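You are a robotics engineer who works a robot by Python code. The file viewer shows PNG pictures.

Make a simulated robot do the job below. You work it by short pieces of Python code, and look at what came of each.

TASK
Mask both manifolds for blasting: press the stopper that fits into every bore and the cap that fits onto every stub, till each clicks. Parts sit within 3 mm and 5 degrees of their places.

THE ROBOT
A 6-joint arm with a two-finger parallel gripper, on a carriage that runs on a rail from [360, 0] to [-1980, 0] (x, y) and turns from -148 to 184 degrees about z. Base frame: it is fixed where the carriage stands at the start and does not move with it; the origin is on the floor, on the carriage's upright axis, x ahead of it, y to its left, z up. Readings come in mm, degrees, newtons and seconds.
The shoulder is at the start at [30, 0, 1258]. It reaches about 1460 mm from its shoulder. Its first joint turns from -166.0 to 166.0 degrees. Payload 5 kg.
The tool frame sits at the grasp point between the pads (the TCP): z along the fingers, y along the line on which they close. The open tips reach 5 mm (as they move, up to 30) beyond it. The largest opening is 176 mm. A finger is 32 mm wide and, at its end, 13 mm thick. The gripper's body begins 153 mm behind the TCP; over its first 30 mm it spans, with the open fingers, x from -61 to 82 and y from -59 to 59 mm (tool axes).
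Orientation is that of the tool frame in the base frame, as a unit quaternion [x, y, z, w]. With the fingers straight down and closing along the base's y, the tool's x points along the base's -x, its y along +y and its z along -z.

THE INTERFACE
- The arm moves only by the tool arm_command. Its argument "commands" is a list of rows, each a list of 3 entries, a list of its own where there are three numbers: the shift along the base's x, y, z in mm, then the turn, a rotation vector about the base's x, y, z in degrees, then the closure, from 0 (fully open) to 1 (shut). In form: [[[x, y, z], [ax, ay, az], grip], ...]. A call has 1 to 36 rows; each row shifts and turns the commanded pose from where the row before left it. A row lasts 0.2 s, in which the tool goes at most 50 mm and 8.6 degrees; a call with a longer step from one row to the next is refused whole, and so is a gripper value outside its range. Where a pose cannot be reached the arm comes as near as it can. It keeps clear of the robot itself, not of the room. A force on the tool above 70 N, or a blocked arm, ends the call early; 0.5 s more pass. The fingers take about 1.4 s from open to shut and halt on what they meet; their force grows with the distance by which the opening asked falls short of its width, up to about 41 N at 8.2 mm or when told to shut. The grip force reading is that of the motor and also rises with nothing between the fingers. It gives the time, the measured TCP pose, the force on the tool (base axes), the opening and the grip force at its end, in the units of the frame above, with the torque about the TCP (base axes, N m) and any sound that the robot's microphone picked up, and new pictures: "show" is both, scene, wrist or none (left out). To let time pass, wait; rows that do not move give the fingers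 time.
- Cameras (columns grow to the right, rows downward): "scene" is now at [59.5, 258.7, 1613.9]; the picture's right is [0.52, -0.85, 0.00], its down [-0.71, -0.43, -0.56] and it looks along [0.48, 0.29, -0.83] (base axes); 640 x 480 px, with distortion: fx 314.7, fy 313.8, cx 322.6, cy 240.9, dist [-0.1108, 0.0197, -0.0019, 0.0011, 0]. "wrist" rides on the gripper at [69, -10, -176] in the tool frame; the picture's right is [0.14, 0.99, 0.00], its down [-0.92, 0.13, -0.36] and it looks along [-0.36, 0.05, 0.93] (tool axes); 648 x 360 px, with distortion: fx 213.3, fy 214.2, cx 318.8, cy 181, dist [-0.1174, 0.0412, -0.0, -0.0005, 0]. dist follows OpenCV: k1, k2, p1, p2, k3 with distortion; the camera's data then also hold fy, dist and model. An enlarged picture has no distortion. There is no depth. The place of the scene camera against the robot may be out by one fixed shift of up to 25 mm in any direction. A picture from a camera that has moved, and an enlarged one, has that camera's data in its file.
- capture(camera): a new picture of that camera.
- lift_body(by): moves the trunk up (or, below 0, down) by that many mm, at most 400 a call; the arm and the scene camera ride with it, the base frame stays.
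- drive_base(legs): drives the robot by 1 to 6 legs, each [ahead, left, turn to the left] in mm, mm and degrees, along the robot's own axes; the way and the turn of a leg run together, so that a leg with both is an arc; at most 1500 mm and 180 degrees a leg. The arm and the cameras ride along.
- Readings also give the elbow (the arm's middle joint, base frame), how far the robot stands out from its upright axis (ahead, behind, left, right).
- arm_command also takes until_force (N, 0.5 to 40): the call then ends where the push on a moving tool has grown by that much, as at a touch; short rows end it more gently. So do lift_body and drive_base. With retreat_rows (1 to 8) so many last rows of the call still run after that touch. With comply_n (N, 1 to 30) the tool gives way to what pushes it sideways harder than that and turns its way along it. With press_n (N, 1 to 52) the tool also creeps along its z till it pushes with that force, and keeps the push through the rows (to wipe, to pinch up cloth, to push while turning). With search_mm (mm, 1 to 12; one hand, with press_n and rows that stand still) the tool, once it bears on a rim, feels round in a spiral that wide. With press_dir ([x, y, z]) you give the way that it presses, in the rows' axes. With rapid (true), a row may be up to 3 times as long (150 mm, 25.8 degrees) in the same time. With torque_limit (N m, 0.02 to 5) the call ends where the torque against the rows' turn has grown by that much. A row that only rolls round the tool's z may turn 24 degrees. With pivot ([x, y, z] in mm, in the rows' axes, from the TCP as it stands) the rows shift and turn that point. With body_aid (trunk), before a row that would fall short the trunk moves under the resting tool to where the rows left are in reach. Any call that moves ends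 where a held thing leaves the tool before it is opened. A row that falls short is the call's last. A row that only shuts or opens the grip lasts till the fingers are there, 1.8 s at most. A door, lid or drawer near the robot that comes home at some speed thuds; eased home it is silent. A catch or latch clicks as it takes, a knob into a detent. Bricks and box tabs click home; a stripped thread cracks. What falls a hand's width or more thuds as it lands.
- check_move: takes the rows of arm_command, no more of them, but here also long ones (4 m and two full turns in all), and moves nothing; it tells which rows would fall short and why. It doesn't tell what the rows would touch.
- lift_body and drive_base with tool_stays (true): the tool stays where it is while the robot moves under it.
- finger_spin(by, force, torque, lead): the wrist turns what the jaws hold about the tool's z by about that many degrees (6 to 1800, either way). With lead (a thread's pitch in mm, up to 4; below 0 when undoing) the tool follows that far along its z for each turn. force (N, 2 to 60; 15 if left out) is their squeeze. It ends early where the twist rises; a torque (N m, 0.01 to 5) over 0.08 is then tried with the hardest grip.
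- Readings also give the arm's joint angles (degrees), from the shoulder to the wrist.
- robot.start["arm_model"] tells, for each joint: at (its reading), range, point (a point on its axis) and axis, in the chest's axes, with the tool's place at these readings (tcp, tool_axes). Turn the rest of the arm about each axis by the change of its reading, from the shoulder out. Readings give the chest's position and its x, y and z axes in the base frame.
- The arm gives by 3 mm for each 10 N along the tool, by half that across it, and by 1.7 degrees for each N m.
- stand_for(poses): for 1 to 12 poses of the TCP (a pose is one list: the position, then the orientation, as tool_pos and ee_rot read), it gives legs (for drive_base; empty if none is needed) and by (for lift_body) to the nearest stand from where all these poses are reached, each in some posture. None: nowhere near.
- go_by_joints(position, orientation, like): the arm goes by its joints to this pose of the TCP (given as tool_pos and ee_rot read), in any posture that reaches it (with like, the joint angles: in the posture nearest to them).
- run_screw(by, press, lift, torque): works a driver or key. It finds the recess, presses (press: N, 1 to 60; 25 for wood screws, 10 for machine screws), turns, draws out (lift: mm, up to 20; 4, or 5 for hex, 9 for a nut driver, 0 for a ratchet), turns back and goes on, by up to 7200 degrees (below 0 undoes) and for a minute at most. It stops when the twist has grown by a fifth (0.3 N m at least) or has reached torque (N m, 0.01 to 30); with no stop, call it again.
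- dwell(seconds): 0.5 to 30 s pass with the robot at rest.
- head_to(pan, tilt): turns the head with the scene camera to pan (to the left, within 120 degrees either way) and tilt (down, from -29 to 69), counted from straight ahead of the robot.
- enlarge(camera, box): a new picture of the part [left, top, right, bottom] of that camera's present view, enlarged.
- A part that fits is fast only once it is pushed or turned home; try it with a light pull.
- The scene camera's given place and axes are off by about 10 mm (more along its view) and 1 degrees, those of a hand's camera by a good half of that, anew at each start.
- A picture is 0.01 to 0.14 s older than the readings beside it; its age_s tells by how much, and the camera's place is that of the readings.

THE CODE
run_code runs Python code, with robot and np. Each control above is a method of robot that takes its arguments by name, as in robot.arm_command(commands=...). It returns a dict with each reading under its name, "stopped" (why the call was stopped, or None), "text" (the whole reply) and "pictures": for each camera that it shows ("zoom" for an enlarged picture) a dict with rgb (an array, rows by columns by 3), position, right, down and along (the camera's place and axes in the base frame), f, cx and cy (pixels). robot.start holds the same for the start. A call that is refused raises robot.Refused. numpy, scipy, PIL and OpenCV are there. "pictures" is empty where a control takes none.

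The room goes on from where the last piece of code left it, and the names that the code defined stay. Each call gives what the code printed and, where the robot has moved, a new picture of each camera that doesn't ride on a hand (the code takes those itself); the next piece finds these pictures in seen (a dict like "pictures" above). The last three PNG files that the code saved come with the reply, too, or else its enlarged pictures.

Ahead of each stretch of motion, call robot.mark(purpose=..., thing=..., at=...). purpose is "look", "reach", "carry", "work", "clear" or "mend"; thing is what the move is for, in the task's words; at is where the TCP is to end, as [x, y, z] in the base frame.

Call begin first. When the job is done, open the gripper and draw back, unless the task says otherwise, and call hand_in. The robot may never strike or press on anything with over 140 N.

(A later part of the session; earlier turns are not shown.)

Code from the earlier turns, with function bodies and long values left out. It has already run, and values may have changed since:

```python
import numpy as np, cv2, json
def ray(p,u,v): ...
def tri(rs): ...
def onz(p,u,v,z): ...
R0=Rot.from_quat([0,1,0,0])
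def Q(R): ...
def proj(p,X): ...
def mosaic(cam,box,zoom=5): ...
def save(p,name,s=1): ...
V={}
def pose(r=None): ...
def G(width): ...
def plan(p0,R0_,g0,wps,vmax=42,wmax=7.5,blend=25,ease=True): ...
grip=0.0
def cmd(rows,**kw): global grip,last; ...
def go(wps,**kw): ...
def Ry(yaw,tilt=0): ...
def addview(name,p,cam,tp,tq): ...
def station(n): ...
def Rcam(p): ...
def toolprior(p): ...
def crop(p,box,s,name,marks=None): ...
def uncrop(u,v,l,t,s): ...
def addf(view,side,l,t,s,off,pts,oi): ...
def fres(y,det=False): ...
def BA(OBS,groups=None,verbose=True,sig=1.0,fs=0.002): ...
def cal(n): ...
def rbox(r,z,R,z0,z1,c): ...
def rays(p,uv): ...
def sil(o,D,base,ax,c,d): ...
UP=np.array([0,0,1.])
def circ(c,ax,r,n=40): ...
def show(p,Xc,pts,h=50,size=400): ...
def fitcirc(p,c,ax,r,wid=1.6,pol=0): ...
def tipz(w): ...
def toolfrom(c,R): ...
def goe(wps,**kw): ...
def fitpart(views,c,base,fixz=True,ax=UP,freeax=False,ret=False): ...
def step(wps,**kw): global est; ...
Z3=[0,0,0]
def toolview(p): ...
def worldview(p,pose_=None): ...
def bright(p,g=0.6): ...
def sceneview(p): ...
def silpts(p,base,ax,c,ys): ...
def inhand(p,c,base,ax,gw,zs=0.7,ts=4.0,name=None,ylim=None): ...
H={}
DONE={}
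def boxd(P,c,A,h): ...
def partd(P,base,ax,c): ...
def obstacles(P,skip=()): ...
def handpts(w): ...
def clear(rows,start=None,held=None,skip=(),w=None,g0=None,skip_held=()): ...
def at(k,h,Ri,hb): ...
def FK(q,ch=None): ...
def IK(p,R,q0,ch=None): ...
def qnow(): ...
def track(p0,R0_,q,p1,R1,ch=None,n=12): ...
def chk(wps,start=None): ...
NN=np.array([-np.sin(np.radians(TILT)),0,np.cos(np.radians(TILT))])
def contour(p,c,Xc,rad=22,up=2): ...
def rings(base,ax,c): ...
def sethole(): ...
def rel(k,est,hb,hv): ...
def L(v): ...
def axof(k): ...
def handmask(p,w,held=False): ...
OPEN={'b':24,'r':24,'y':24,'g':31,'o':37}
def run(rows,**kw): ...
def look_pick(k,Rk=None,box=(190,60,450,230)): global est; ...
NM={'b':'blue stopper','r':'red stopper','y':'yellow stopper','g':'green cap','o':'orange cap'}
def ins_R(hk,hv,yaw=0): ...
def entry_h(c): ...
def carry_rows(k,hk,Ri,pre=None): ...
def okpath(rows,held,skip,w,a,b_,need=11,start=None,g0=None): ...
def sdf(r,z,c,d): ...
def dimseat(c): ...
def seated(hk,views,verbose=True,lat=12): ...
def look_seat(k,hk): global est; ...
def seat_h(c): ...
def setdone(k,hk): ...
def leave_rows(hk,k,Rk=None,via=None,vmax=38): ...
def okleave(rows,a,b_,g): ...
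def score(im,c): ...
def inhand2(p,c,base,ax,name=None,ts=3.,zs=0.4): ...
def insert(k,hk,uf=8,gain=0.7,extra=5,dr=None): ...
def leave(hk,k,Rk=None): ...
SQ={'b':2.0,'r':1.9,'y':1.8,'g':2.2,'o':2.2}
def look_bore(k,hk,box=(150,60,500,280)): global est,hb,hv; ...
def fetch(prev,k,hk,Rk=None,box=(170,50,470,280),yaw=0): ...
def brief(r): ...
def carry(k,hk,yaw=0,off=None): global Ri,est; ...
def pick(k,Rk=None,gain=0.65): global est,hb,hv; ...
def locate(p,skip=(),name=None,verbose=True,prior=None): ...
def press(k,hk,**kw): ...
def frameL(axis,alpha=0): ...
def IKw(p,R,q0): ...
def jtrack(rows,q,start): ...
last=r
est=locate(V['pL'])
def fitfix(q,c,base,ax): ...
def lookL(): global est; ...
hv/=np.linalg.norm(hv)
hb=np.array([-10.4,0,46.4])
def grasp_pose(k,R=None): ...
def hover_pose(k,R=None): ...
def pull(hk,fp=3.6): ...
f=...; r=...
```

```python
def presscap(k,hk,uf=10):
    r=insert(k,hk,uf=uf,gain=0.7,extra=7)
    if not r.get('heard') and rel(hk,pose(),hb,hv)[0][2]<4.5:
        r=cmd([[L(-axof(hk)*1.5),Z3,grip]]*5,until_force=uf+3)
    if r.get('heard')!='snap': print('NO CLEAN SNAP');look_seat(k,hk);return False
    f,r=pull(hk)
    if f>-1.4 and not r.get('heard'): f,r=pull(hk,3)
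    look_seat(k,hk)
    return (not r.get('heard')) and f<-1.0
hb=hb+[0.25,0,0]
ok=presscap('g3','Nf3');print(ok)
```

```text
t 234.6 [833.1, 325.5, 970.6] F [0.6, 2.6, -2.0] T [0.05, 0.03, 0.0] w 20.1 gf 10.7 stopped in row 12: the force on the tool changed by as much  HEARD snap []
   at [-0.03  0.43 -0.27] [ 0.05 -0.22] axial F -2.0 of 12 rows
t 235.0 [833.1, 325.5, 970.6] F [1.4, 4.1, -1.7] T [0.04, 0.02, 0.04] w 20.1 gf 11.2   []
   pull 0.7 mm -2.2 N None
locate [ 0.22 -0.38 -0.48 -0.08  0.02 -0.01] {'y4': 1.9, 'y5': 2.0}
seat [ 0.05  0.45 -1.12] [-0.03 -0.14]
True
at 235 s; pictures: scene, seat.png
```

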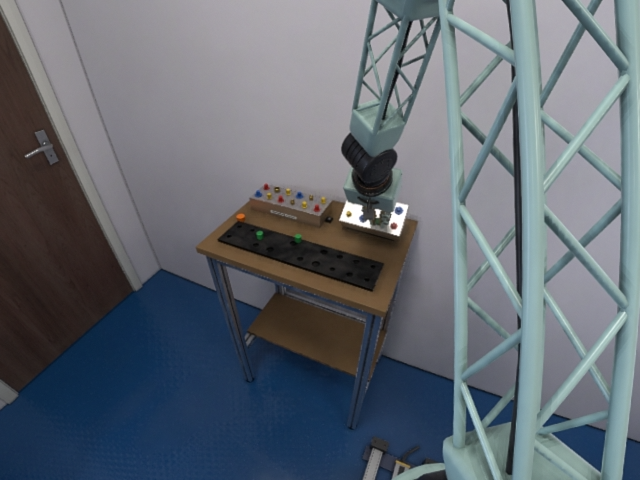

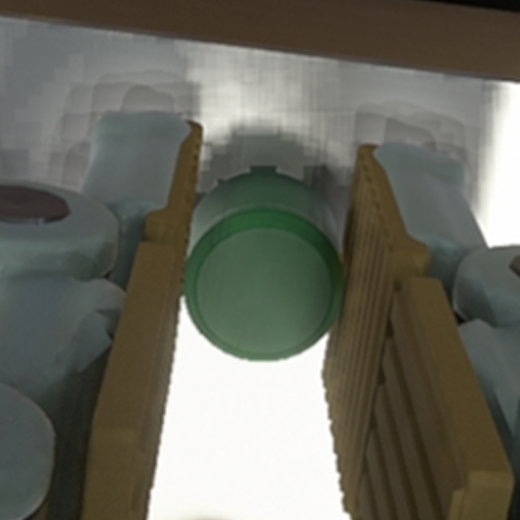

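```python
setdone('g3','Nf3');GBOX=[150,60,490,280]
fit_=fetch('Nf3','g2','Mb5',box=(150,60,490,280))
```

```text
9 [(('hand', 'g3'), (3.3, 0)), (('hand', 'g2'), (10.8, 8)), (('hand', 'b1'), (11.5, 0)), (('hand', 'M2'), (11.8, 0))]
t 235.6 [833.1, 323.9, 970.9] F [-0.5, 0.5, -0.6] T [-0.03, 0.0, 0.0] w 26.4 gf 0.1   []
t 238.4 [726.9, 538.7, 947.9] F [1.0, -0.4, -0.5] T [-0.02, 0.01, 0.02] w 29.8 gf 0.1   []
locate [-0.24 -1.17 -0.31 -0.09  0.01 -0.01] {'hF2': 1.3, 'hF3': 1.1, 'hF4': 1.0, 'hF5': 0.3, 'hF7': 1.1, 'hF8': 0.9, 'hB2': 1.8, 'hB3': 0.9, 'hB4': 0.9, 'hB9': 1.4, 'hB10': 1.4, 'b1': 0.7, 'y3': 2.0, 'g1': 0.6}
part g2 moved [ 0.02 -0.03 -0.  ] fit 0.04 hand off [-0.9   0.6   1.03] [-0.44 -0.11 -0.15]
t 239.9 [727.9, 535.0, 925.4] F [-0.3, -0.7, 0.2] T [0.03, 0.0, 0.0] w 20.0 gf 11.5   []
locate [ 0.05 -0.23 -0.98 -0.01 -0.07 -0.02] {'hF3': 1.1, 'hF4': 0.9, 'hF5': 0.4, 'hF7': 1.2, 'hF8': 1.3, 'hB2': 2.0, 'hB3': 0.8, 'hB4': 1.1, 'hB9': 1.8, 'b1': 0.6, 'g1': 0.4}
hand off [ 0.66 -1.76  0.1 ] [-0.04 -0.05 -0.11]
expected [ 0.7   1.78 35.52]
inhand d [-0.24 -0.13  0.02 -0.09  0.19] n 82 med 0.03 base [ 0.43 -0.2  35.54] tilt 0.0
9 [(('held', 'stubMb5'), (4.6, 8)), (('held', 'mat'), (7.1, 0)), (('hand', 'stubMb5'), (10.6, 8)), (('hand', 'mat'), (13.4, 0))]
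t 242.0 [906.0, 576.5, 981.4] F [0.7, 0.2, 0.2] T [-0.01, 0.03, -0.01] w 20.0 gf 10.8   []
locate [ 0.47 -0.43 -0.9  -0.07 -0.    0.02] {'b3': 0.6, 'r1': 2.6, 'r2': 0.6, 'r4': 0.7, 'y1': 1.7, 'y2': 1.7, 'y3': 0.8, 'y5': 2.1}
inhand d [-0.12 -0.18  0.07 -1.37  0.22] n 94 med 0.17 base [ 0.1  -0.26 35.58] tilt 1.3
rel [ 0.67 -0.8  17.03] [0.3  0.16]  refit [ 1.27 -1.06 16.96] [-1.07  0.38]
at 242 s; pictures: scene, pick.png, grip.png, held.png
```

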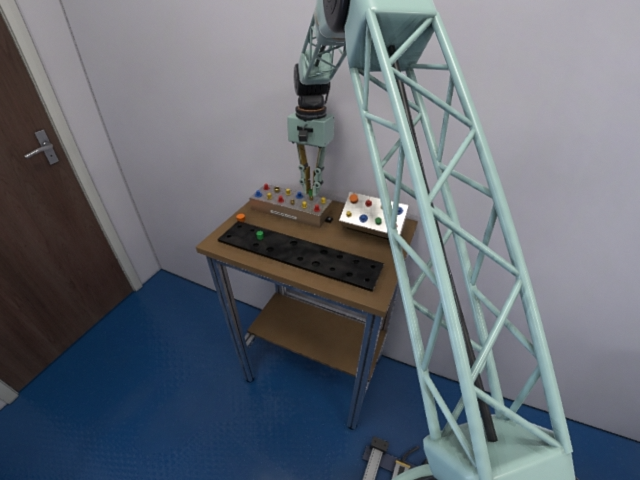

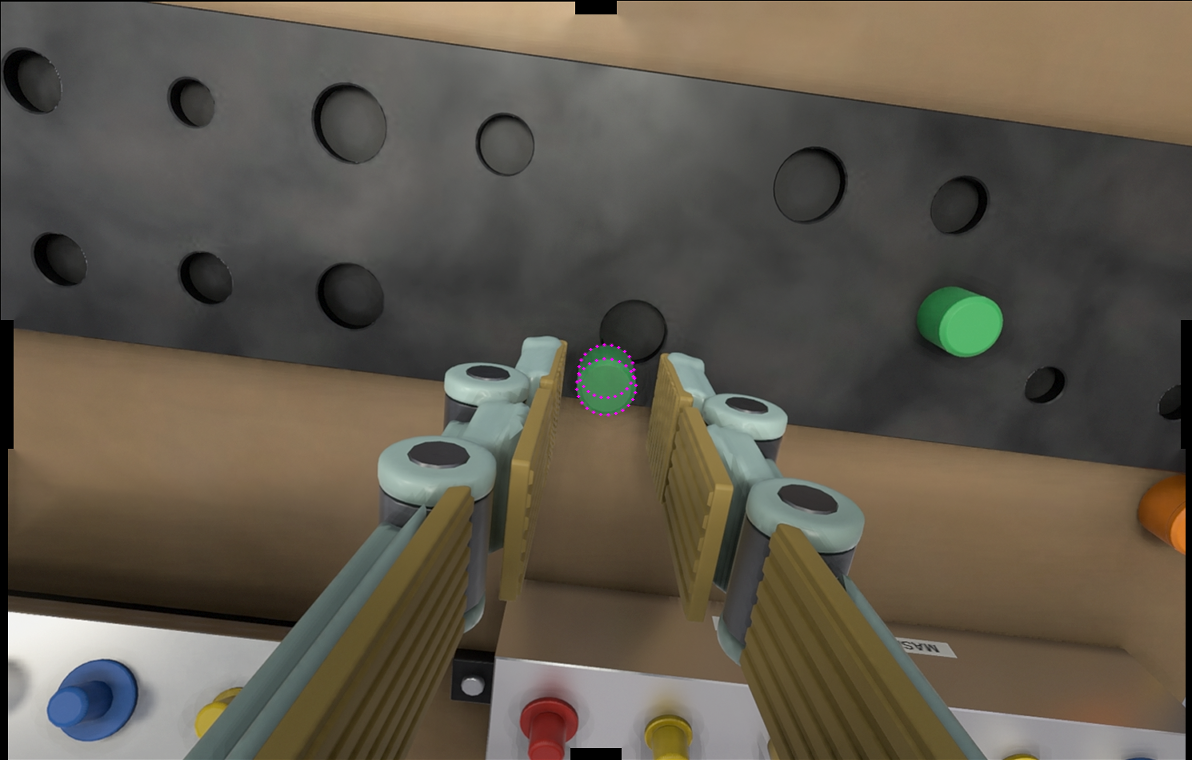

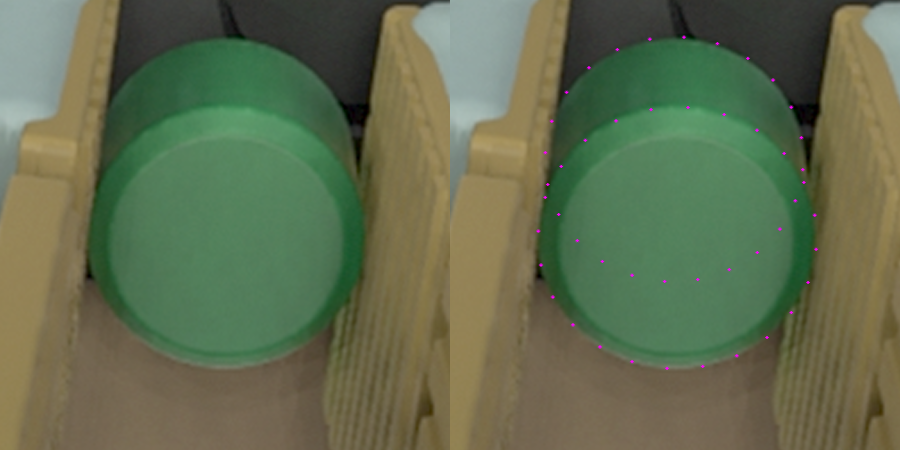

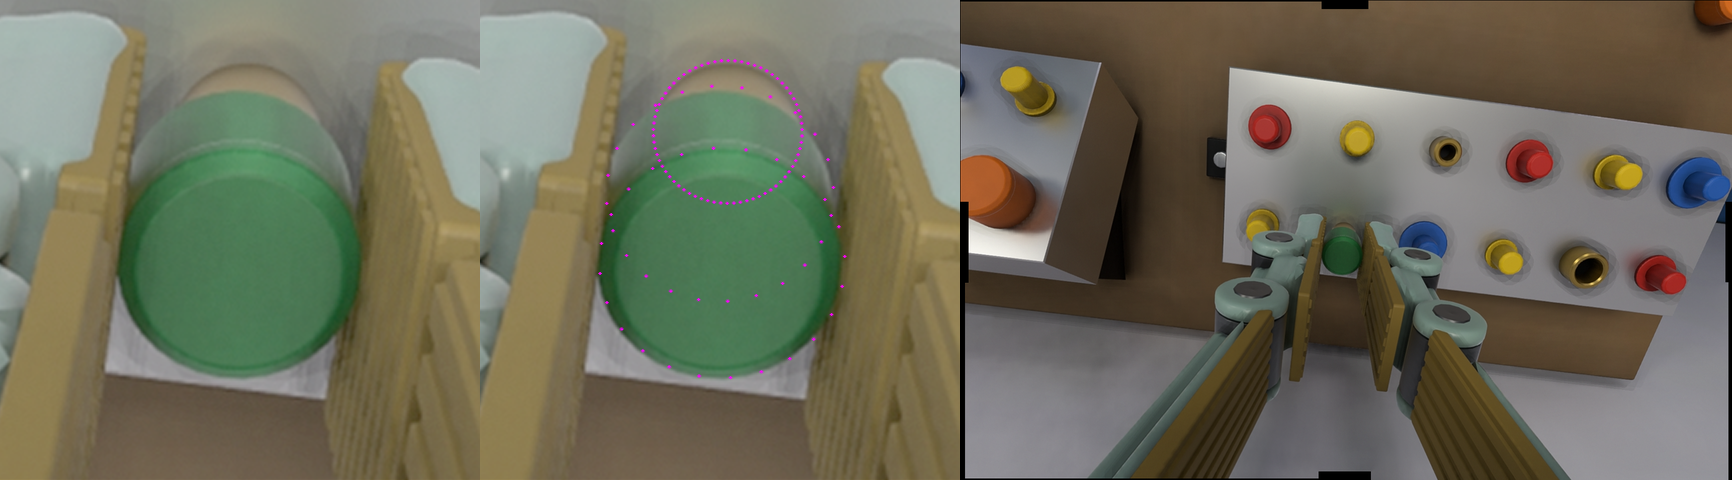

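```python
hb=hb+[-0.2,-0.15,0]
ok=presscap('g2','Mb5');assert ok
setdone('g2','Mb5')
fit_=fetch('Mb5','g1','Mf4',box=(150,60,490,280))
```

```text
t 244.8 [905.5, 577.4, 964.7] F [-0.1, 0.7, -2.3] T [-0.01, -0.03, -0.03] w 20.0 gf 11.2 stopped in row 11: the force on the tool changed by as much  HEARD snap []
   at [-0.17  0.43  0.53] [-0.29 -0.23] axial F -2.3 of 12 rows
t 245.2 [905.5, 577.4, 964.7] F [-0.5, 1.5, -3.5] T [-0.03, 0.01, -0.04] w 20.0 gf 11.2   []
   pull 0.7 mm -3.5 N None
locate [ 0.89  0.08 -0.61 -0.05 -0.   -0.02] {'r2': 0.4, 'r4': 0.8, 'y1': 1.7, 'y2': 1.5, 'y3': 0.9}
seat [ 0.36  0.02 -0.63] [-0.17 -0.1 ]
9 [(('hand', 'g2'), (3.7, 0)), (('hand', 'b4'), (9.2, 0)), (('hand', 'g1'), (10.8, 8)), (('hand', 'M1'), (11.2, 0))]
t 246.0 [905.6, 577.6, 965.5] F [0.1, -0.2, 0.4] T [0.02, -0.01, -0.03] w 26.4 gf 0.1   []
t 248.2 [690.9, 651.7, 950.5] F [-0.2, -0.7, 0.0] T [0.01, 0.01, -0.02] w 30.5 gf 0.1   []
locate [ 0.13 -0.94 -2.05 -0.    0.    0.05] {'hF4': 1.2, 'hF5': 1.3, 'hF7': 0.9, 'hF8': 0.8, 'hF10': 1.2, 'hB4': 1.2, 'hB10': 1.0}
part g1 moved [-0.   -0.34  0.  ] fit 0.02 hand off [-1.13 -0.1   1.89] [ 0.1  -0.48  0.28]
t 249.8 [690.3, 650.7, 925.6] F [0.3, 0.0, -0.3] T [0.01, 0.04, 0.0] w 20.0 gf 13.1   []
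locate [ 1.39 -0.22 -0.1   0.05 -0.02  0.05] {'hF5': 1.4, 'hF7': 0.9, 'hF8': 0.7, 'hF10': 1.3, 'hB10': 1.4, 'o1': 1.5}
hand off [0.14 0.03 0.15] [-0.18 -0.05  0.33]
expected [ 0.17  0.08 35.57]
inhand d [-0.12 -0.14  0.01  0.08  0.09] n 83 med 0.02 base [ 0.08 -0.18 35.58] tilt -0.1
8 [(('held', 'stubMf4'), (5.1, 7)), (('held', 'mat'), (7.1, 0)), (('hand', 'stubMf4'), (10.9, 7)), (('hand', 'mat'), (13.4, 0))]
t 251.8 [853.8, 622.6, 979.4] F [0.2, -0.1, 0.0] T [0.0, -0.01, 0.01] w 20.0 gf 12.6   []
locate [ 0.28 -0.35 -0.47  0.    0.05 -0.  ] {'b3': 0.6, 'b4': 0.7, 'r1': 2.0, 'r2': 0.7, 'y2': 1.5, 'y4': 2.1, 'o1': 0.7}
inhand d [ 0.08 -0.14  0.08 -1.34  0.19] n 94 med 0.13 base [-0.22 -0.2  35.64] tilt 1.3
rel [ 0.08  0.97 15.08] [ 0.42 -0.05]  refit [ 0.47  0.76 15.01] [-0.92  0.14]
at 252 s; pictures: scene, pick.png, grip.png, held.png
```

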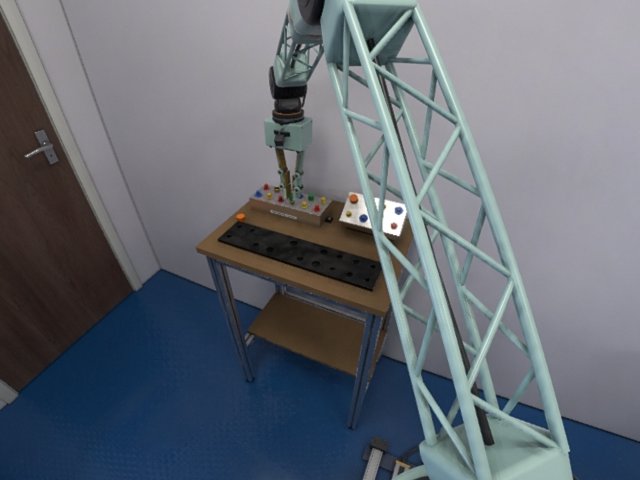

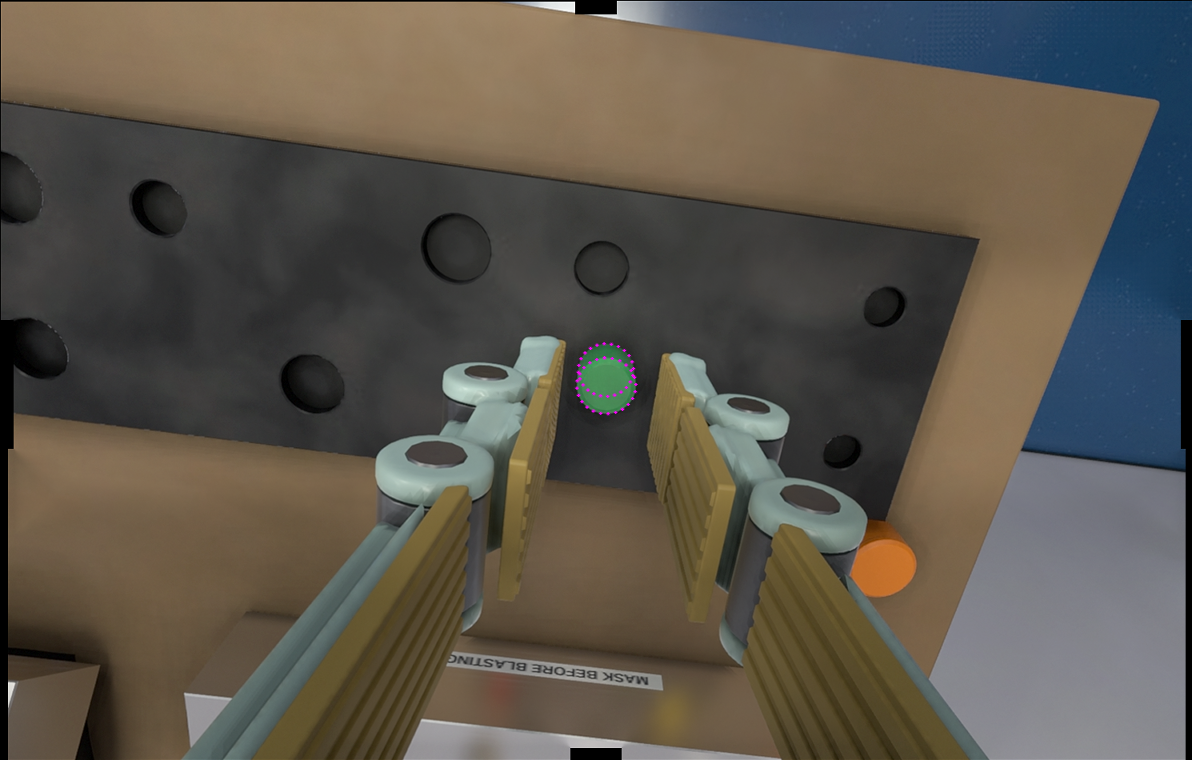

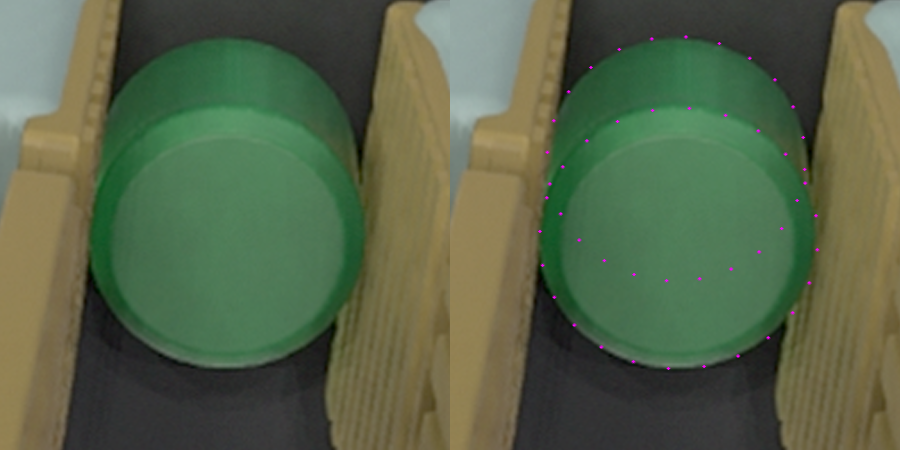

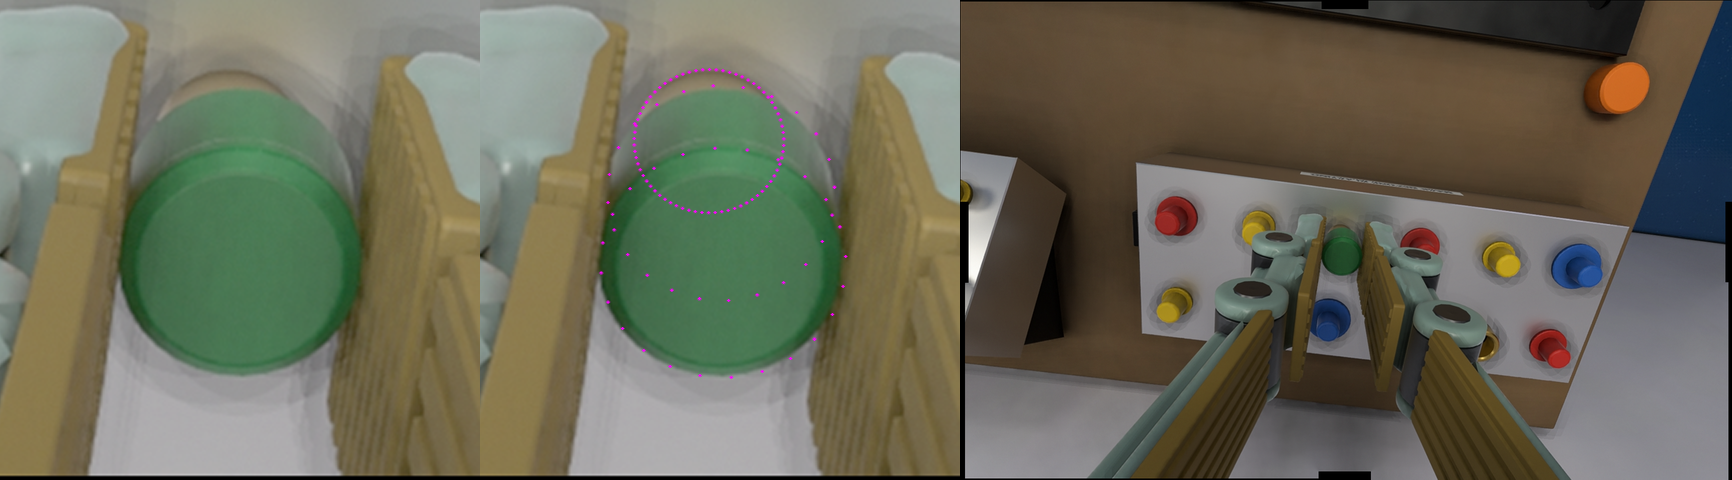

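```python
print(pose())
print(DONE)
print(est, hb, hv, grip)
```

```text
(array([853.8, 622.6, 979.4]), Rotation.from_matrix(array([[-1.,  0., -0.],
                            [ 0.,  1.,  0.],
                            [ 0.,  0., -1.]])))
{'Nf2': 'b1', 'Nb4': 'b2', 'Nb2': 'r3', 'Nb3': 'y6', 'Nf1': 'y5', 'Mf6': 'r2', 'Mb1': 'r1', 'Mb3': 'y1', 'Mf2': 'y2', 'Mf5': 'y3', 'Mb6': 'y4', 'Mf1': 'b3', 'Mb4': 'b4', 'Mf3': 'r4', 'Nf4': 'rL', 'Nb1': 'o2', 'Nf3': 'g3', 'Mb5': 'g2'}
(array([853.99, 622.91, 979.3 ]), Rotation.from_matrix(array([[-1.  ,  0.  , -0.01],
                            [ 0.  ,  1.  ,  0.  ],
                            [ 0.01,  0.  , -1.  ]]))) [ 0.17  0.   35.57] [-0.  0. -1.] 0.9051136363636364
at 252 s; pictures: none, as the robot has not moved
```

```python
ok=presscap('g1','Mf4'); print(ok)
if ok: setdone('g1','Mf4')
```

```text
t 254.6 [852.7, 621.2, 965.0] F [0.1, 1.2, -3.0] T [0.01, -0.04, 0.03] w 20.0 gf 13.2 stopped in row 11: the force on the tool changed by as much  HEARD snap []
   at [-1.06 -0.63  0.79] [ 0.17 -0.23] axial F -3.0 of 11 rows
t 255.1 [852.7, 621.2, 965.1] F [0.0, 1.0, -2.4] T [0.01, -0.05, -0.02] w 20.0 gf 12.0   []
   pull 0.7 mm -2.4 N None
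locate [ 0.41  0.49 -0.68  0.01  0.04  0.02] {'b3': 0.7, 'b4': 0.6, 'r2': 0.6, 'y2': 2.0, 'y4': 1.5, 'o1': 0.7}
seat [-0.01  0.22 -0.52] [ 0.26 -0.18]
True
at 255 s; pictures: scene, seat.png
```

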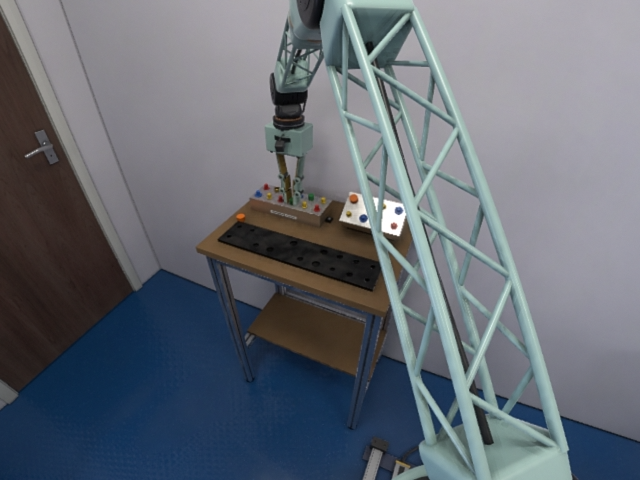

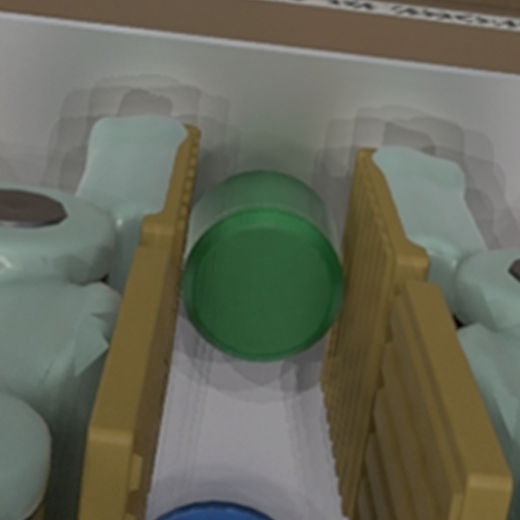

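```python
GBOX=[140,50,440,280]
fit_=fetch('Mf4','o1','Mb2',box=(140,50,440,280)); print(fit_)
```

```text
8 [(('hand', 'g1'), (3.6, 0)), (('hand', 'o1'), (10.5, 7)), (('hand', 'r4'), (10.6, 1)), (('hand', 'y3'), (11.8, 0))]
t 255.7 [852.9, 621.7, 965.7] F [0.3, -0.7, 0.5] T [-0.02, 0.0, -0.03] w 26.4 gf 0.0   []
t 257.8 [759.4, 770.7, 937.4] F [-1.0, 0.3, -0.5] T [0.02, 0.0, 0.02] w 34.3 gf 0.1   []
locate [-0.3  -0.75  0.12 -0.07  0.09  0.04] {'hF8': 1.0, 'hF10': 0.5, 'hB9': 0.8, 'hB10': 1.0, 'b3': 0.8}
part o1 moved [ 0.16 -0.27  0.  ] fit 0.16 hand off [-1.58 -0.37  1.96] [-0.06 -0.2   0.42]
t 259.7 [761.3, 769.7, 917.3] F [0.1, -1.2, 2.8] T [-0.01, 0.02, -0.02] w 26.6 gf 11.8   []
locate [-0.1  -0.2  -1.31 -0.01  0.02  0.05] {'hF10': 0.3, 'hB9': 0.8, 'hB10': 0.9, 'b3': 0.7}
hand off [ 0.38 -0.84  1.5 ] [-0.15 -0.24 -0.08]
expected [ 4.54  0.93 37.15]
inhand d [-0.29 -0.24 -0.05  0.99  0.5 ] n 76 med 0.09 base [ 4.59 -0.41 37.09] tilt -1.2
9 [(('held', 'table'), (4.2, 0)), (('held', 'mat'), (4.7, 0)), (('held', 'stubMb2'), (5.5, 8)), (('hand', 'mat'), (7.4, 0))]
t 262.0 [908.6, 710.6, 983.0] F [-0.7, -0.4, -0.9] T [0.03, -0.01, 0.0] w 26.6 gf 12.4   []
locate [-0.15 -0.48 -0.88 -0.03  0.02 -0.07] {'b3': 0.5, 'b4': 0.7, 'r1': 0.3, 'r2': 1.6, 'r4': 0.4, 'y1': 1.6, 'y2': 1.1, 'y3': 2.0, 'y4': 2.2, 'g1': 2.2, 'g2': 1.6}
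inhand d [  1.01  -0.21   0.39 -16.39  -0.61] n 83 med 0.39 base [-0.1  -0.01 36.75] tilt 16.2
rel [-1.23 -1.16 16.56] [0.11 0.04]  refit [ 3.41 -1.18 16.97] [-16.07  -0.53]
(array([-0.1 , -0.01, 36.75]), array([ 0.28, -0.01, -0.96]))
at 262 s; pictures: scene, pick.png, grip.png, held.png
```

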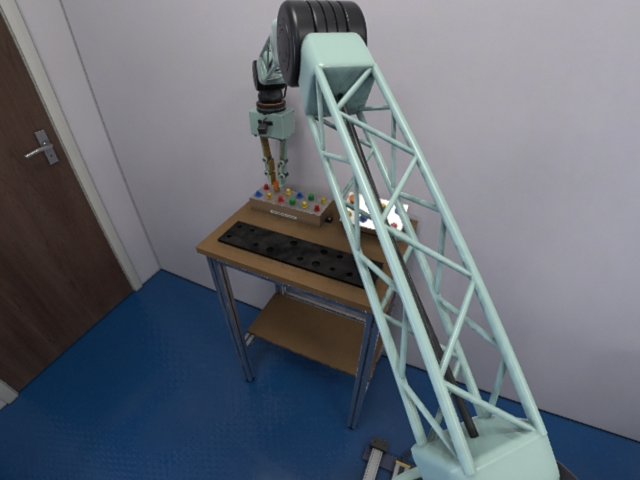

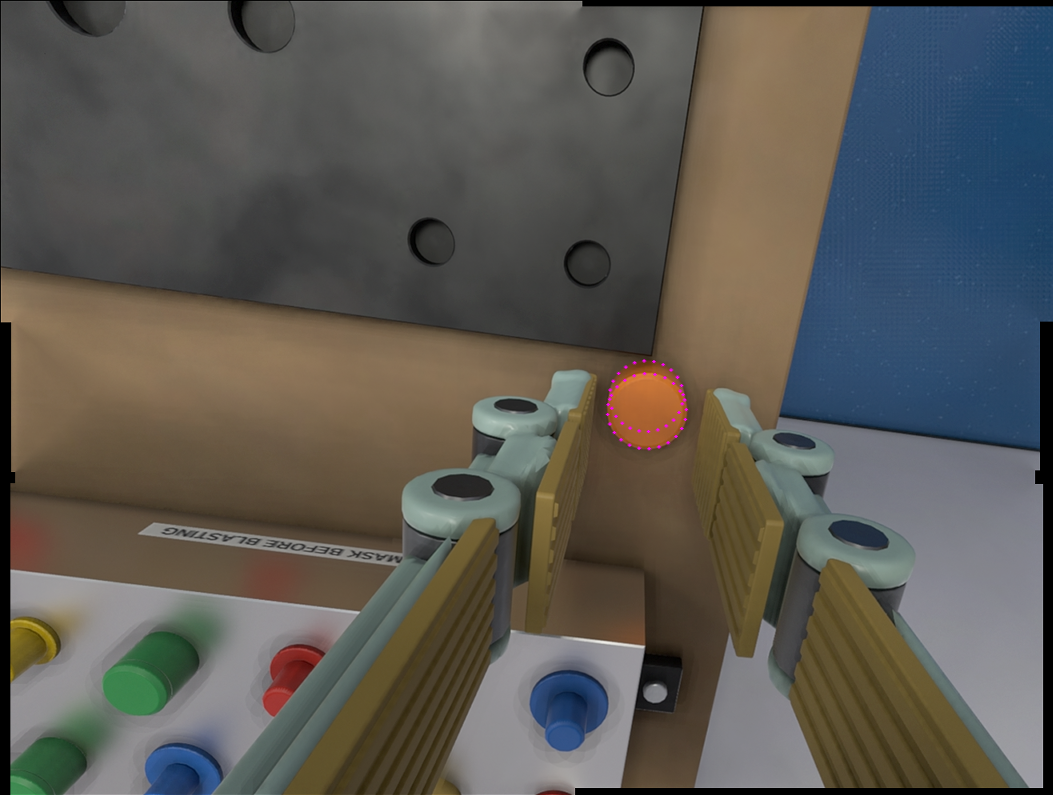

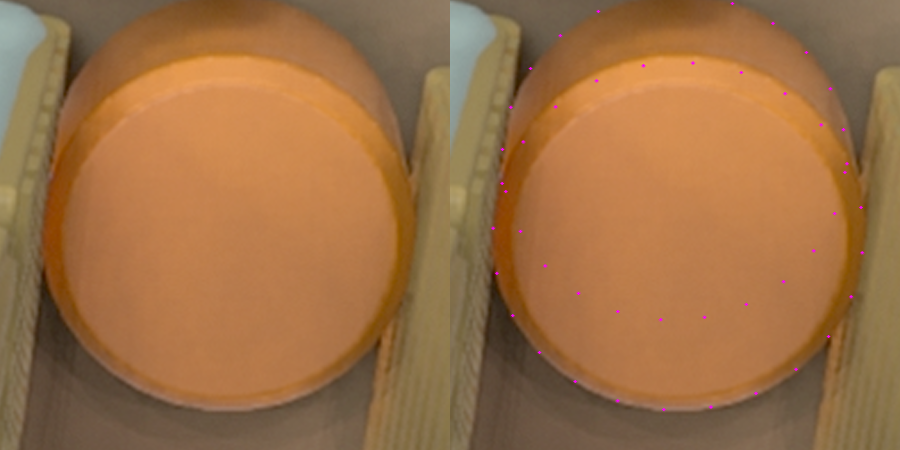

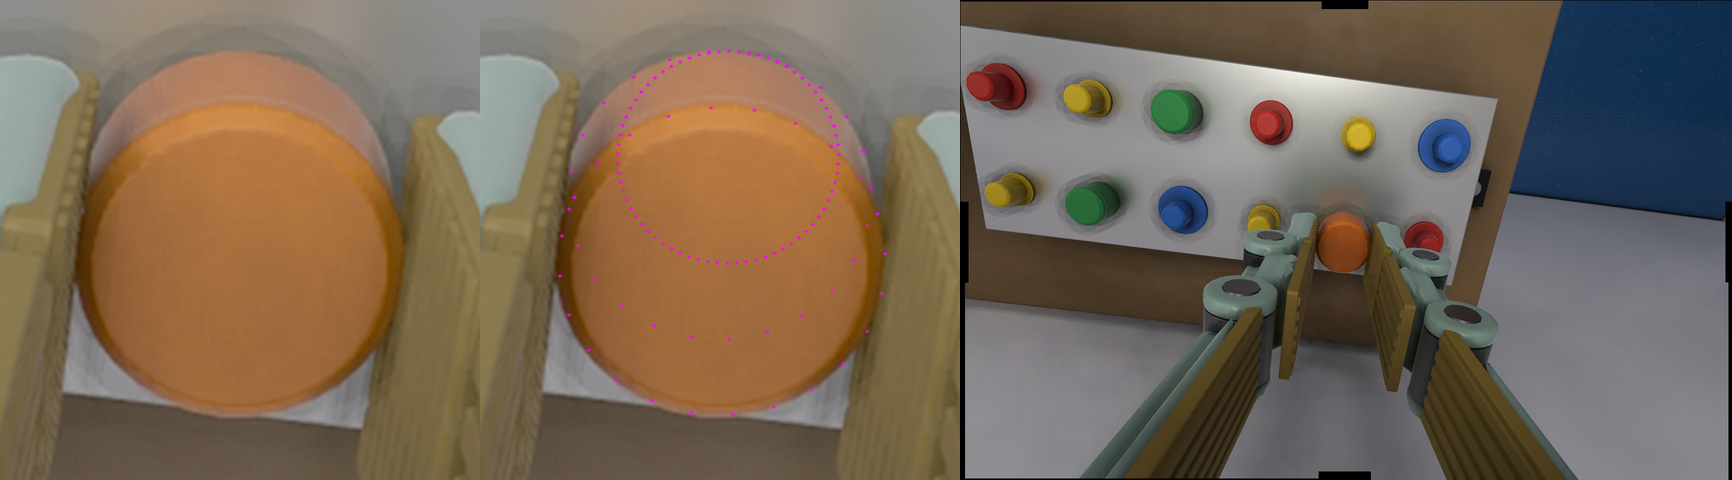

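```python
ok=presscap('o1','Mb2'); print(ok)
if ok: setdone('o1','Mb2')
```

```text
t 265.0 [909.6, 712.5, 967.5] F [-0.8, 0.2, 1.8] T [0.02, 0.0, -0.01] w 26.6 gf 12.4 stopped in row 12: the force on the tool changed by as much   []
   at [-0.5   0.56  1.71] [0.24 0.  ] axial F 1.8 of 12 rows
t 266.6 [909.9, 712.0, 965.3] F [-1.6, -1.2, 12.1] T [-0.02, 0.07, 0.07] w 26.6 gf 14.3  HEARD snap []
t 267.0 [909.9, 712.0, 965.3] F [0.9, 0.2, 3.6] T [0.0, 0.04, 0.07] w 26.6 gf 14.7   []
   pull 4.2 mm 3.6 N None
t 267.5 [909.9, 712.0, 965.3] F [0.5, -0.3, 0.1] T [0.0, 0.01, 0.0] w 26.6 gf 14.6   []
   pull 2.0 mm 0.1 N None
locate [ 0.26  0.03 -1.11  0.    0.   -0.03] {'b3': 0.5, 'b4': 0.6, 'r4': 0.4, 'y2': 1.1, 'g1': 1.0}
seat [ 0.34  0.27 -1.69] [ 0.07 -0.16]
False
at 268 s; pictures: scene, seat.png
```

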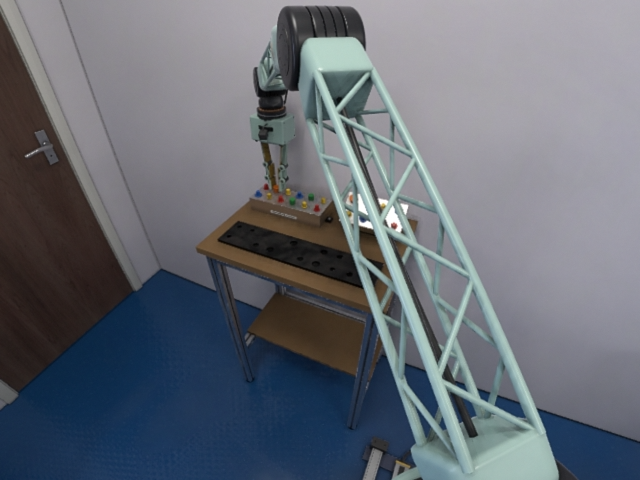

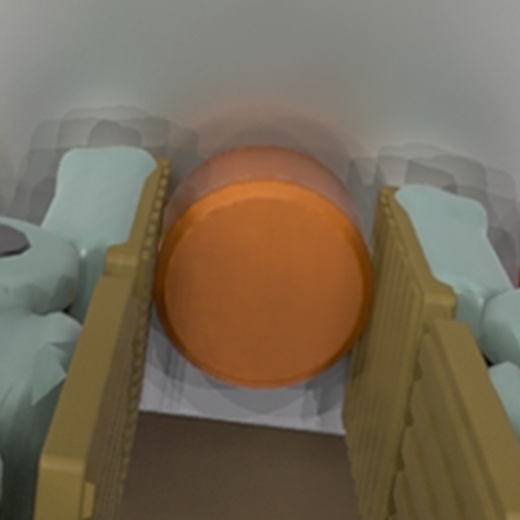

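```python
f,r=pull('Mb2',3)
print(f, r.get('heard'))
look_seat('o1','Mb2')
```

```text
t 268.0 [909.9, 712.0, 965.3] F [0.4, 0.8, -2.0] T [0.0, 0.07, 0.02] w 26.6 gf 14.7   []
   pull 0.9 mm -2.0 N None
-2.0 None
locate [ 0.23  0.02 -1.16  0.01 -0.   -0.02] {'b3': 0.4, 'b4': 0.6, 'r4': 0.3, 'y2': 1.1, 'g1': 1.2}
seat [ 0.33  0.26 -1.7 ] [ 0.08 -0.14]
at 268 s; pictures: scene, seat.png
```

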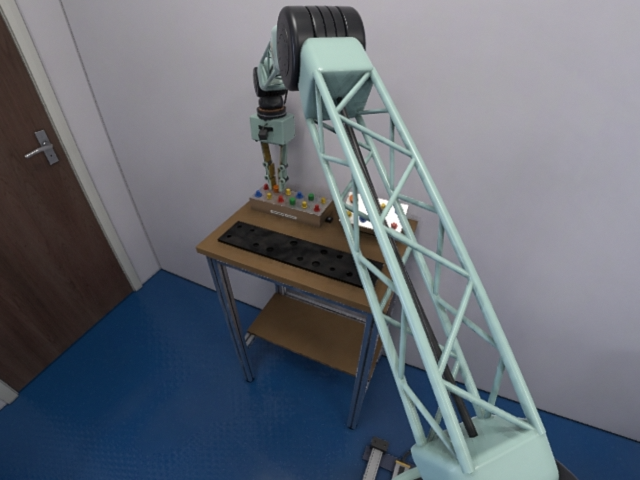

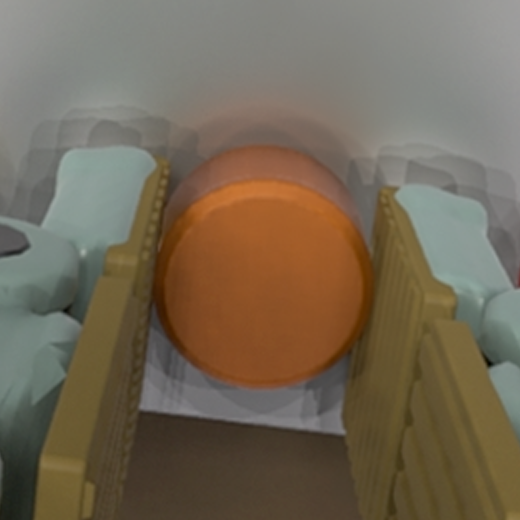

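```python
setdone('o1','Mb2')
print({k:np.round(v,1) for k,v in H.items()})
print(last['text'])
```

```text
{'Mf1': array([853.6, 756.9, 928.6]), 'Mf2': array([853.6, 712. , 928.7]), 'Mf3': array([853.7, 667.1, 928.6]), 'Mf4': array([853.5, 622. , 928.6]), 'Mf5': array([853.4, 577.1, 928.6]), 'Mf6': array([853.4, 531.8, 928.6]), 'Mb1': array([905.6, 756.8, 928.6]), 'Mb2': array([905.6, 711.9, 928.6]), 'Mb3': array([905.6, 667. , 928.6]), 'Mb4': array([905.3, 622.1, 928.7]), 'Mb5': array([905.4, 577. , 928.6]), 'Mb6': array([905.4, 531.9, 928.7]), 'Nf1': array([854.3, 421.2, 941.1]), 'Nf2': array([854.4, 373.2, 941.1]), 'Nf3': array([854.3, 325.2, 941. ]), 'Nf4': array([854.2, 277.3, 941. ]), 'Nb1': array([897.1, 421.2, 970.7]), 'Nb2': array([897.1, 373.3, 970.7]), 'Nb3': array([896.9, 325.2, 970.7]), 'Nb4': array([896.9, 277.1, 970.7])}
time: 268.0
tool_pos: [909.9, 712.0, 965.3]
ee_rot: [0.001, 1.0, 0.002, 0.001]
wrist_force: [0.4, 0.8, -2.0]
torque: [0.0, 0.07, 0.02]
grip_width: 26.6
gripper_force: 14.7
joint angles: [2.1, 56.3, 0.0, 55.7, 0.0, 67.8, 42.7]
elbow: [579.9, 403.2, 1434.8]
joints allow a turn about the tool's z of: [130.0, -210.0]
trunk travel left (down, up): [-77.0, 273.0]
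robot x, y, heading: [139.8, 4.0, 44.7]
stands out: [1119.0, 1761.0, 1752.0, 413.0]
chest position: [139.1, -0.5, 1110.6]
chest axes: [[0.7094, 0.7048, -0.0001], [-0.7048, 0.7094, 0.0], [0.0001, 0.0001, 1.0]]
head pan, tilt: [-21.0, 39.1]
at 268 s; pictures: none, as the robot has not moved
```

```python
am=robot.start['arm_model']
print(am)
ps=robot.capture(camera='scene')['pictures']['scene']
print({k:(np.round(v,3) if k!='rgb' and not isinstance(v,str) else None) for k,v in ps.items()})
```

```text
{'at': [-15.52, 16.74, 0.0, 120.45, -0.01, 42.8, 15.52], 'range': [[-164.0, 164.0], [-84.0, 118.0], [0.0, 0.0], [2.0, 147.0], [-164.0, 164.0], [-115.0, 115.0], [-172.0, 172.0]], 'point': [[30.0, 0.0, -178.0], [30.0, 0.0, 0.0], [84.1, 15.0, 186.6], [251.9, 61.6, 609.1], [382.2, 97.8, 529.2], [591.7, 156.0, 294.5], [591.7, 155.9, 224.5]], 'axis': [[0.0, 0.0, -1.0], [-0.2675, 0.9635, 0.0], [0.0, 0.0, 0.0], [-0.2675, 0.9635, 0.0], [0.6547, 0.1818, -0.7337], [-0.2676, 0.9635, -0.0001], [0.0001, 0.0, -1.0]], 'slides': [False, False, False, False, False, False, False], 'tcp': [591.7, 155.9, -38.5], 'tool_axes': [[-1.0, -0.0001, -0.0001], [-0.0001, 1.0, 0.0], [0.0001, 0.0, -1.0]]}
{'position': array([  83.7,  181.6, 1497.4]), 'right': array([ 0.4 , -0.92,  0.  ]), 'down': array([-0.58, -0.25, -0.78]), 'along': array([ 0.71,  0.31, -0.63]), 'f': np.float64(314.7), 'cx': np.float64(322.6), 'cy': np.float64(240.9), 'fy': np.float64(313.8), 'dist': array([-0.11,  0.02, -0.  ,  0.  ,  0.  ]), 'model': None, 'age_s': np.float64(0.029), 'rgb': None}
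at 268 s; pictures: none, as the robot has not moved
```

```python
ch=np.array([139.1,-0.5,1110.6]);hd=np.radians(44.8);ax0=np.array([np.cos(hd),np.sin(hd),0])
S=ch+30*ax0;E0=np.array([579.9,403.2,1434.8]);W0=np.array([909.9,712.0,965.3+333])
l1=np.linalg.norm(E0-S);l2=np.linalg.norm(W0-E0);print(l1,l2)
C=np.array(ps['position'])
def segd(a,b,c,d):
    t=np.linspace(0,1,60)[:,None];P=a+(b-a)*t;Q=c+(d-c)*t
    return np.min(np.linalg.norm(P[:,None]-Q[None],axis=2))
def vis(T):
    T=np.array(T,float);W=T+[0,0,333];d=W-S;D=np.linalg.norm(d);u=d/D
    a=(l1*l1-l2*l2+D*D)/(2*D);h=np.sqrt(l1*l1-a*a);n=np.array([0,0,1.])-u*u[2];n/=np.linalg.norm(n);E=S+u*a+n*h
    out=[]
    for hk,p in H.items():
        m=min(segd(C,p,S,E)-60,segd(C,p,E,W)-50,segd(C,p,W,T+[0,0,150])-70,segd(C,p,T+[0,0,150],T)-45)
        if m<5: out.append(hk)
    return out
for T in [(909.9,712,965),(850,660,1080),(800,660,1080),(760,700,1080),(760,520,1090),(740,470,1100),(720,600,1100),(700,700,1100),(800,760,1080),(760,780,1080),(820,800,1080),(700,760,1080)]:
    print(T,vis(T))
```

```text
653.7962934480005 472.111946470326
(909.9, 712, 965) ['Mb1', 'Mb2', 'Nf1', 'Nf2', 'Nf3', 'Nf4', 'Nb1', 'Nb2', 'Nb3', 'Nb4']
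(850, 660, 1080) ['Nf2', 'Nf3', 'Nf4', 'Nb1', 'Nb2', 'Nb3', 'Nb4']
(800, 660, 1080) ['Nf2', 'Nf3', 'Nf4', 'Nb1', 'Nb2', 'Nb3', 'Nb4']
(760, 700, 1080) ['Nf1', 'Nf2', 'Nf3', 'Nf4', 'Nb1', 'Nb2', 'Nb3', 'Nb4']
(760, 520, 1090) []
(740, 470, 1100) ['Mb5']
(720, 600, 1100) ['Mb1', 'Mb2', 'Nf3', 'Nf4', 'Nb3', 'Nb4']
(700, 700, 1100) ['Nf1', 'Nf2', 'Nf3', 'Nf4', 'Nb1', 'Nb2', 'Nb3', 'Nb4']
(800, 760, 1080) ['Mf6', 'Mb5', 'Mb6', 'Nf1', 'Nf2', 'Nf3', 'Nf4', 'Nb1', 'Nb2', 'Nb3', 'Nb4']
(760, 780, 1080) ['Mf5', 'Mf6', 'Mb4', 'Mb5', 'Mb6', 'Nf1', 'Nf2', 'Nf3', 'Nf4', 'Nb1', 'Nb2', 'Nb3', 'Nb4']
(820, 800, 1080) ['Mf5', 'Mf6', 'Mb4', 'Mb5', 'Mb6', 'Nf1', 'Nf2', 'Nf3', 'Nf4', 'Nb1', 'Nb2', 'Nb3', 'Nb4']
(700, 760, 1080) ['Mf5', 'Mf6', 'Mb4', 'Mb5', 'Mb6', 'Nf1', 'Nf2', 'Nf3', 'Nf4', 'Nb1', 'Nb2', 'Nb3', 'Nb4']
at 268 s; pictures: none, as the robot has not moved
```

```python
p,R=est;g0=G(OPEN['o']-3);end=np.array([760,520,1090.])
rows=plan(p,R,g0,[(p+UP*45,R0,g0),(p+np.array([-25,-30,85.]),R0,G(50)),(end,R0,G(90))],vmax=38,wmax=7.5,blend=14)
r0_=[[Z3,Z3,g0]]
print(len(rows),clear(rows,g0=g0)[:4])
ck=robot.check_move(commands=r0_+rows)['text'];print(ck);assert ck.startswith('every')
robot.mark(purpose='clear',thing=NM['o'],at=L(end))
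r=cmd(r0_);assert not r.get('heard'),r.get('heard')
r=cmd(rows);print(r.get('heard'),r['stopped'])
ps=robot.capture(camera='scene')['pictures']['scene']
z1=robot.enlarge(camera='scene',box=[240,165,345,244])['pictures']['zoom'];z2=robot.enlarge(camera='scene',box=[325,175,430,254])['pictures']['zoom']
from PIL import Image
Image.fromarray(np.hstack([z1['rgb'],z2['rgb']])).save('final_scene.png')
pw=mosaic('wrist',[110,40,540,280],3);Image.fromarray(pw['rgb']).save('final_wrist.png')
```

```text
10 [(('hand', 'o1'), (3.1, 0)), (('hand', 'r1'), (8.6, 0)), (('hand', 'y1'), (9.1, 0)), (('hand', 'M1'), (11.6, 0))]
every row is in reach
t 268.8 [909.3, 711.1, 965.8] F [0.1, 0.2, -0.5] T [0.02, 0.02, 0.0] w 32.1 gf 0.1   []
t 271.7 [758.7, 520.1, 1091.0] F [-0.1, 0.2, 0.5] T [0.03, 0.02, -0.02] w 89.4 gf 0.4   []
None None
at 272 s; pictures: scene, final_scene.png, final_wrist.png
```

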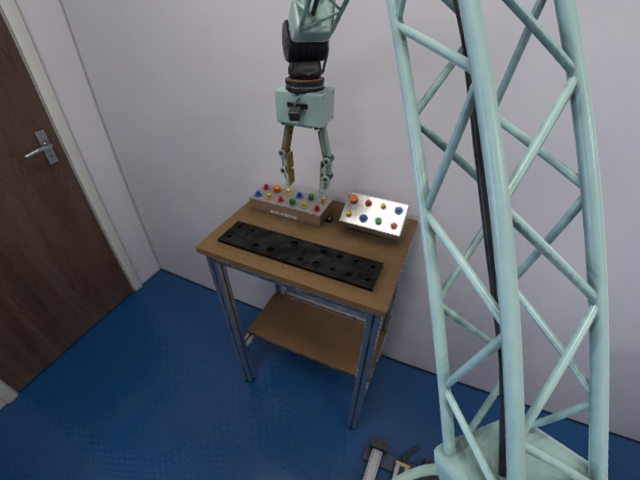

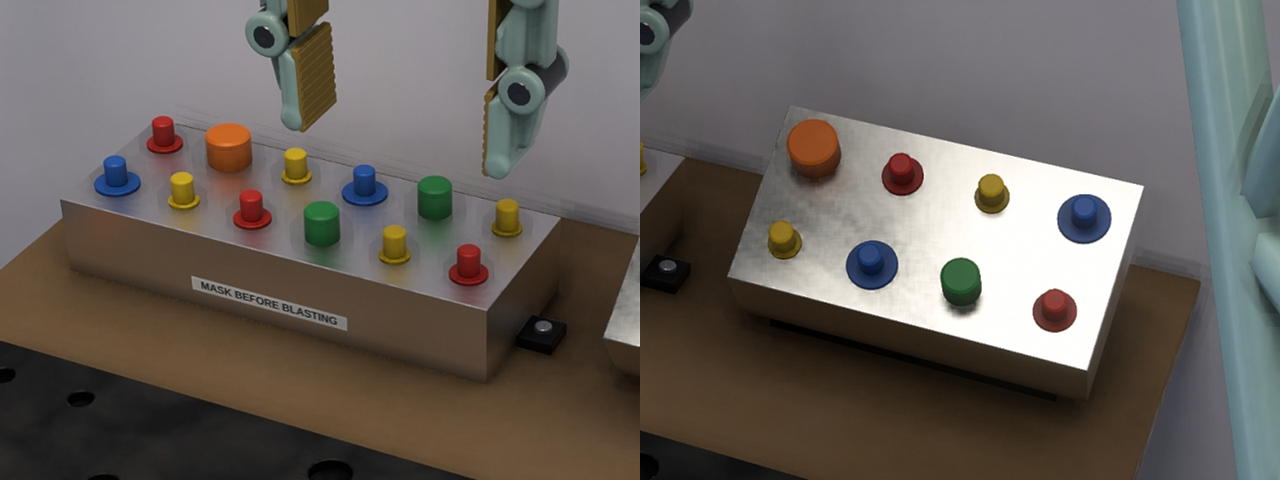

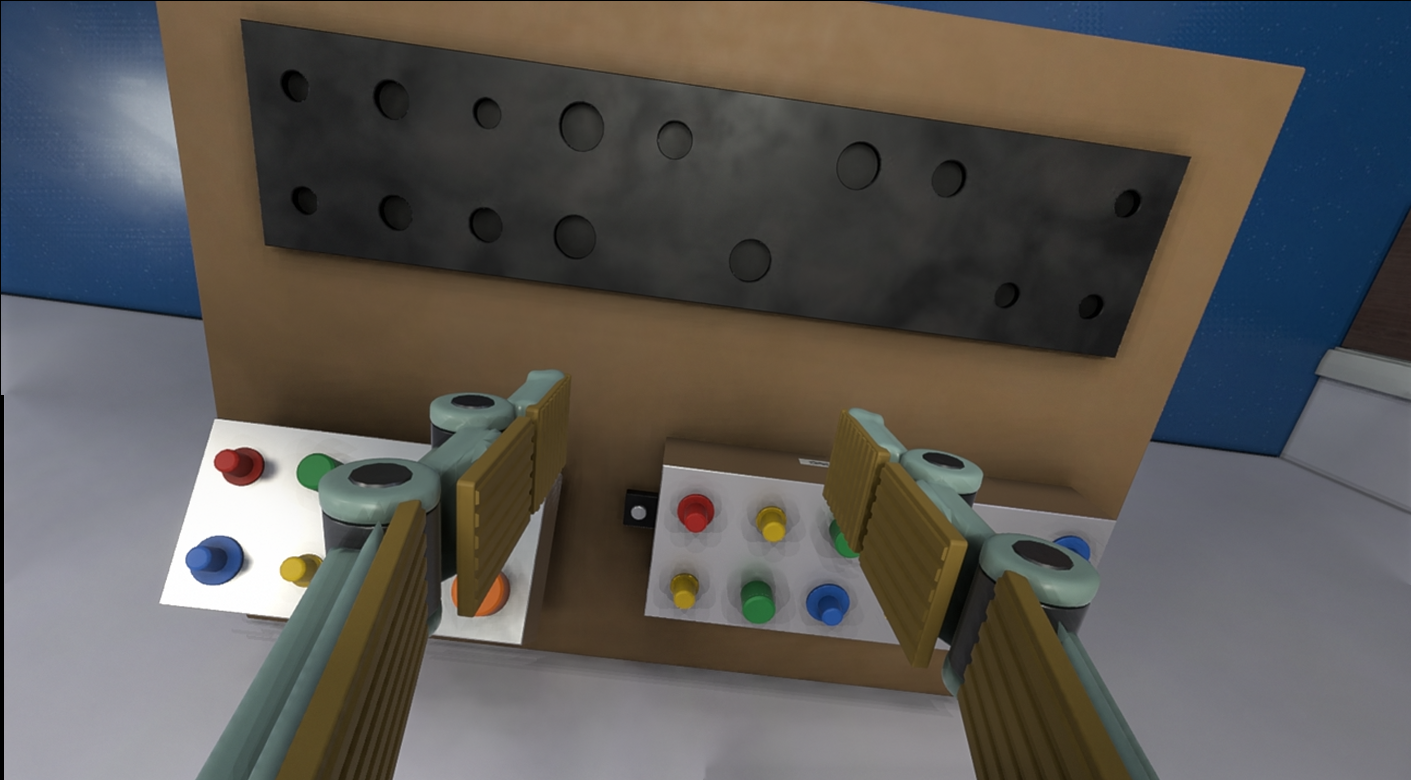

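```python
from PIL import Image
ims=[robot.enlarge(camera='scene',box=b)['pictures']['zoom']['rgb'] for b in ([248,176,296,212],[286,182,334,218],[338,188,386,224],[366,196,414,232])]
Image.fromarray(np.vstack([np.hstack(ims[:2]),np.hstack(ims[2:])])).save('final_close.png')
print(len(DONE),sorted(DONE))
```

```text
20 ['Mb1', 'Mb2', 'Mb3', 'Mb4', 'Mb5', 'Mb6', 'Mf1', 'Mf2', 'Mf3', 'Mf4', 'Mf5', 'Mf6', 'Nb1', 'Nb2', 'Nb3', 'Nb4', 'Nf1', 'Nf2', 'Nf3', 'Nf4']
at 272 s; pictures: final_close.png
```

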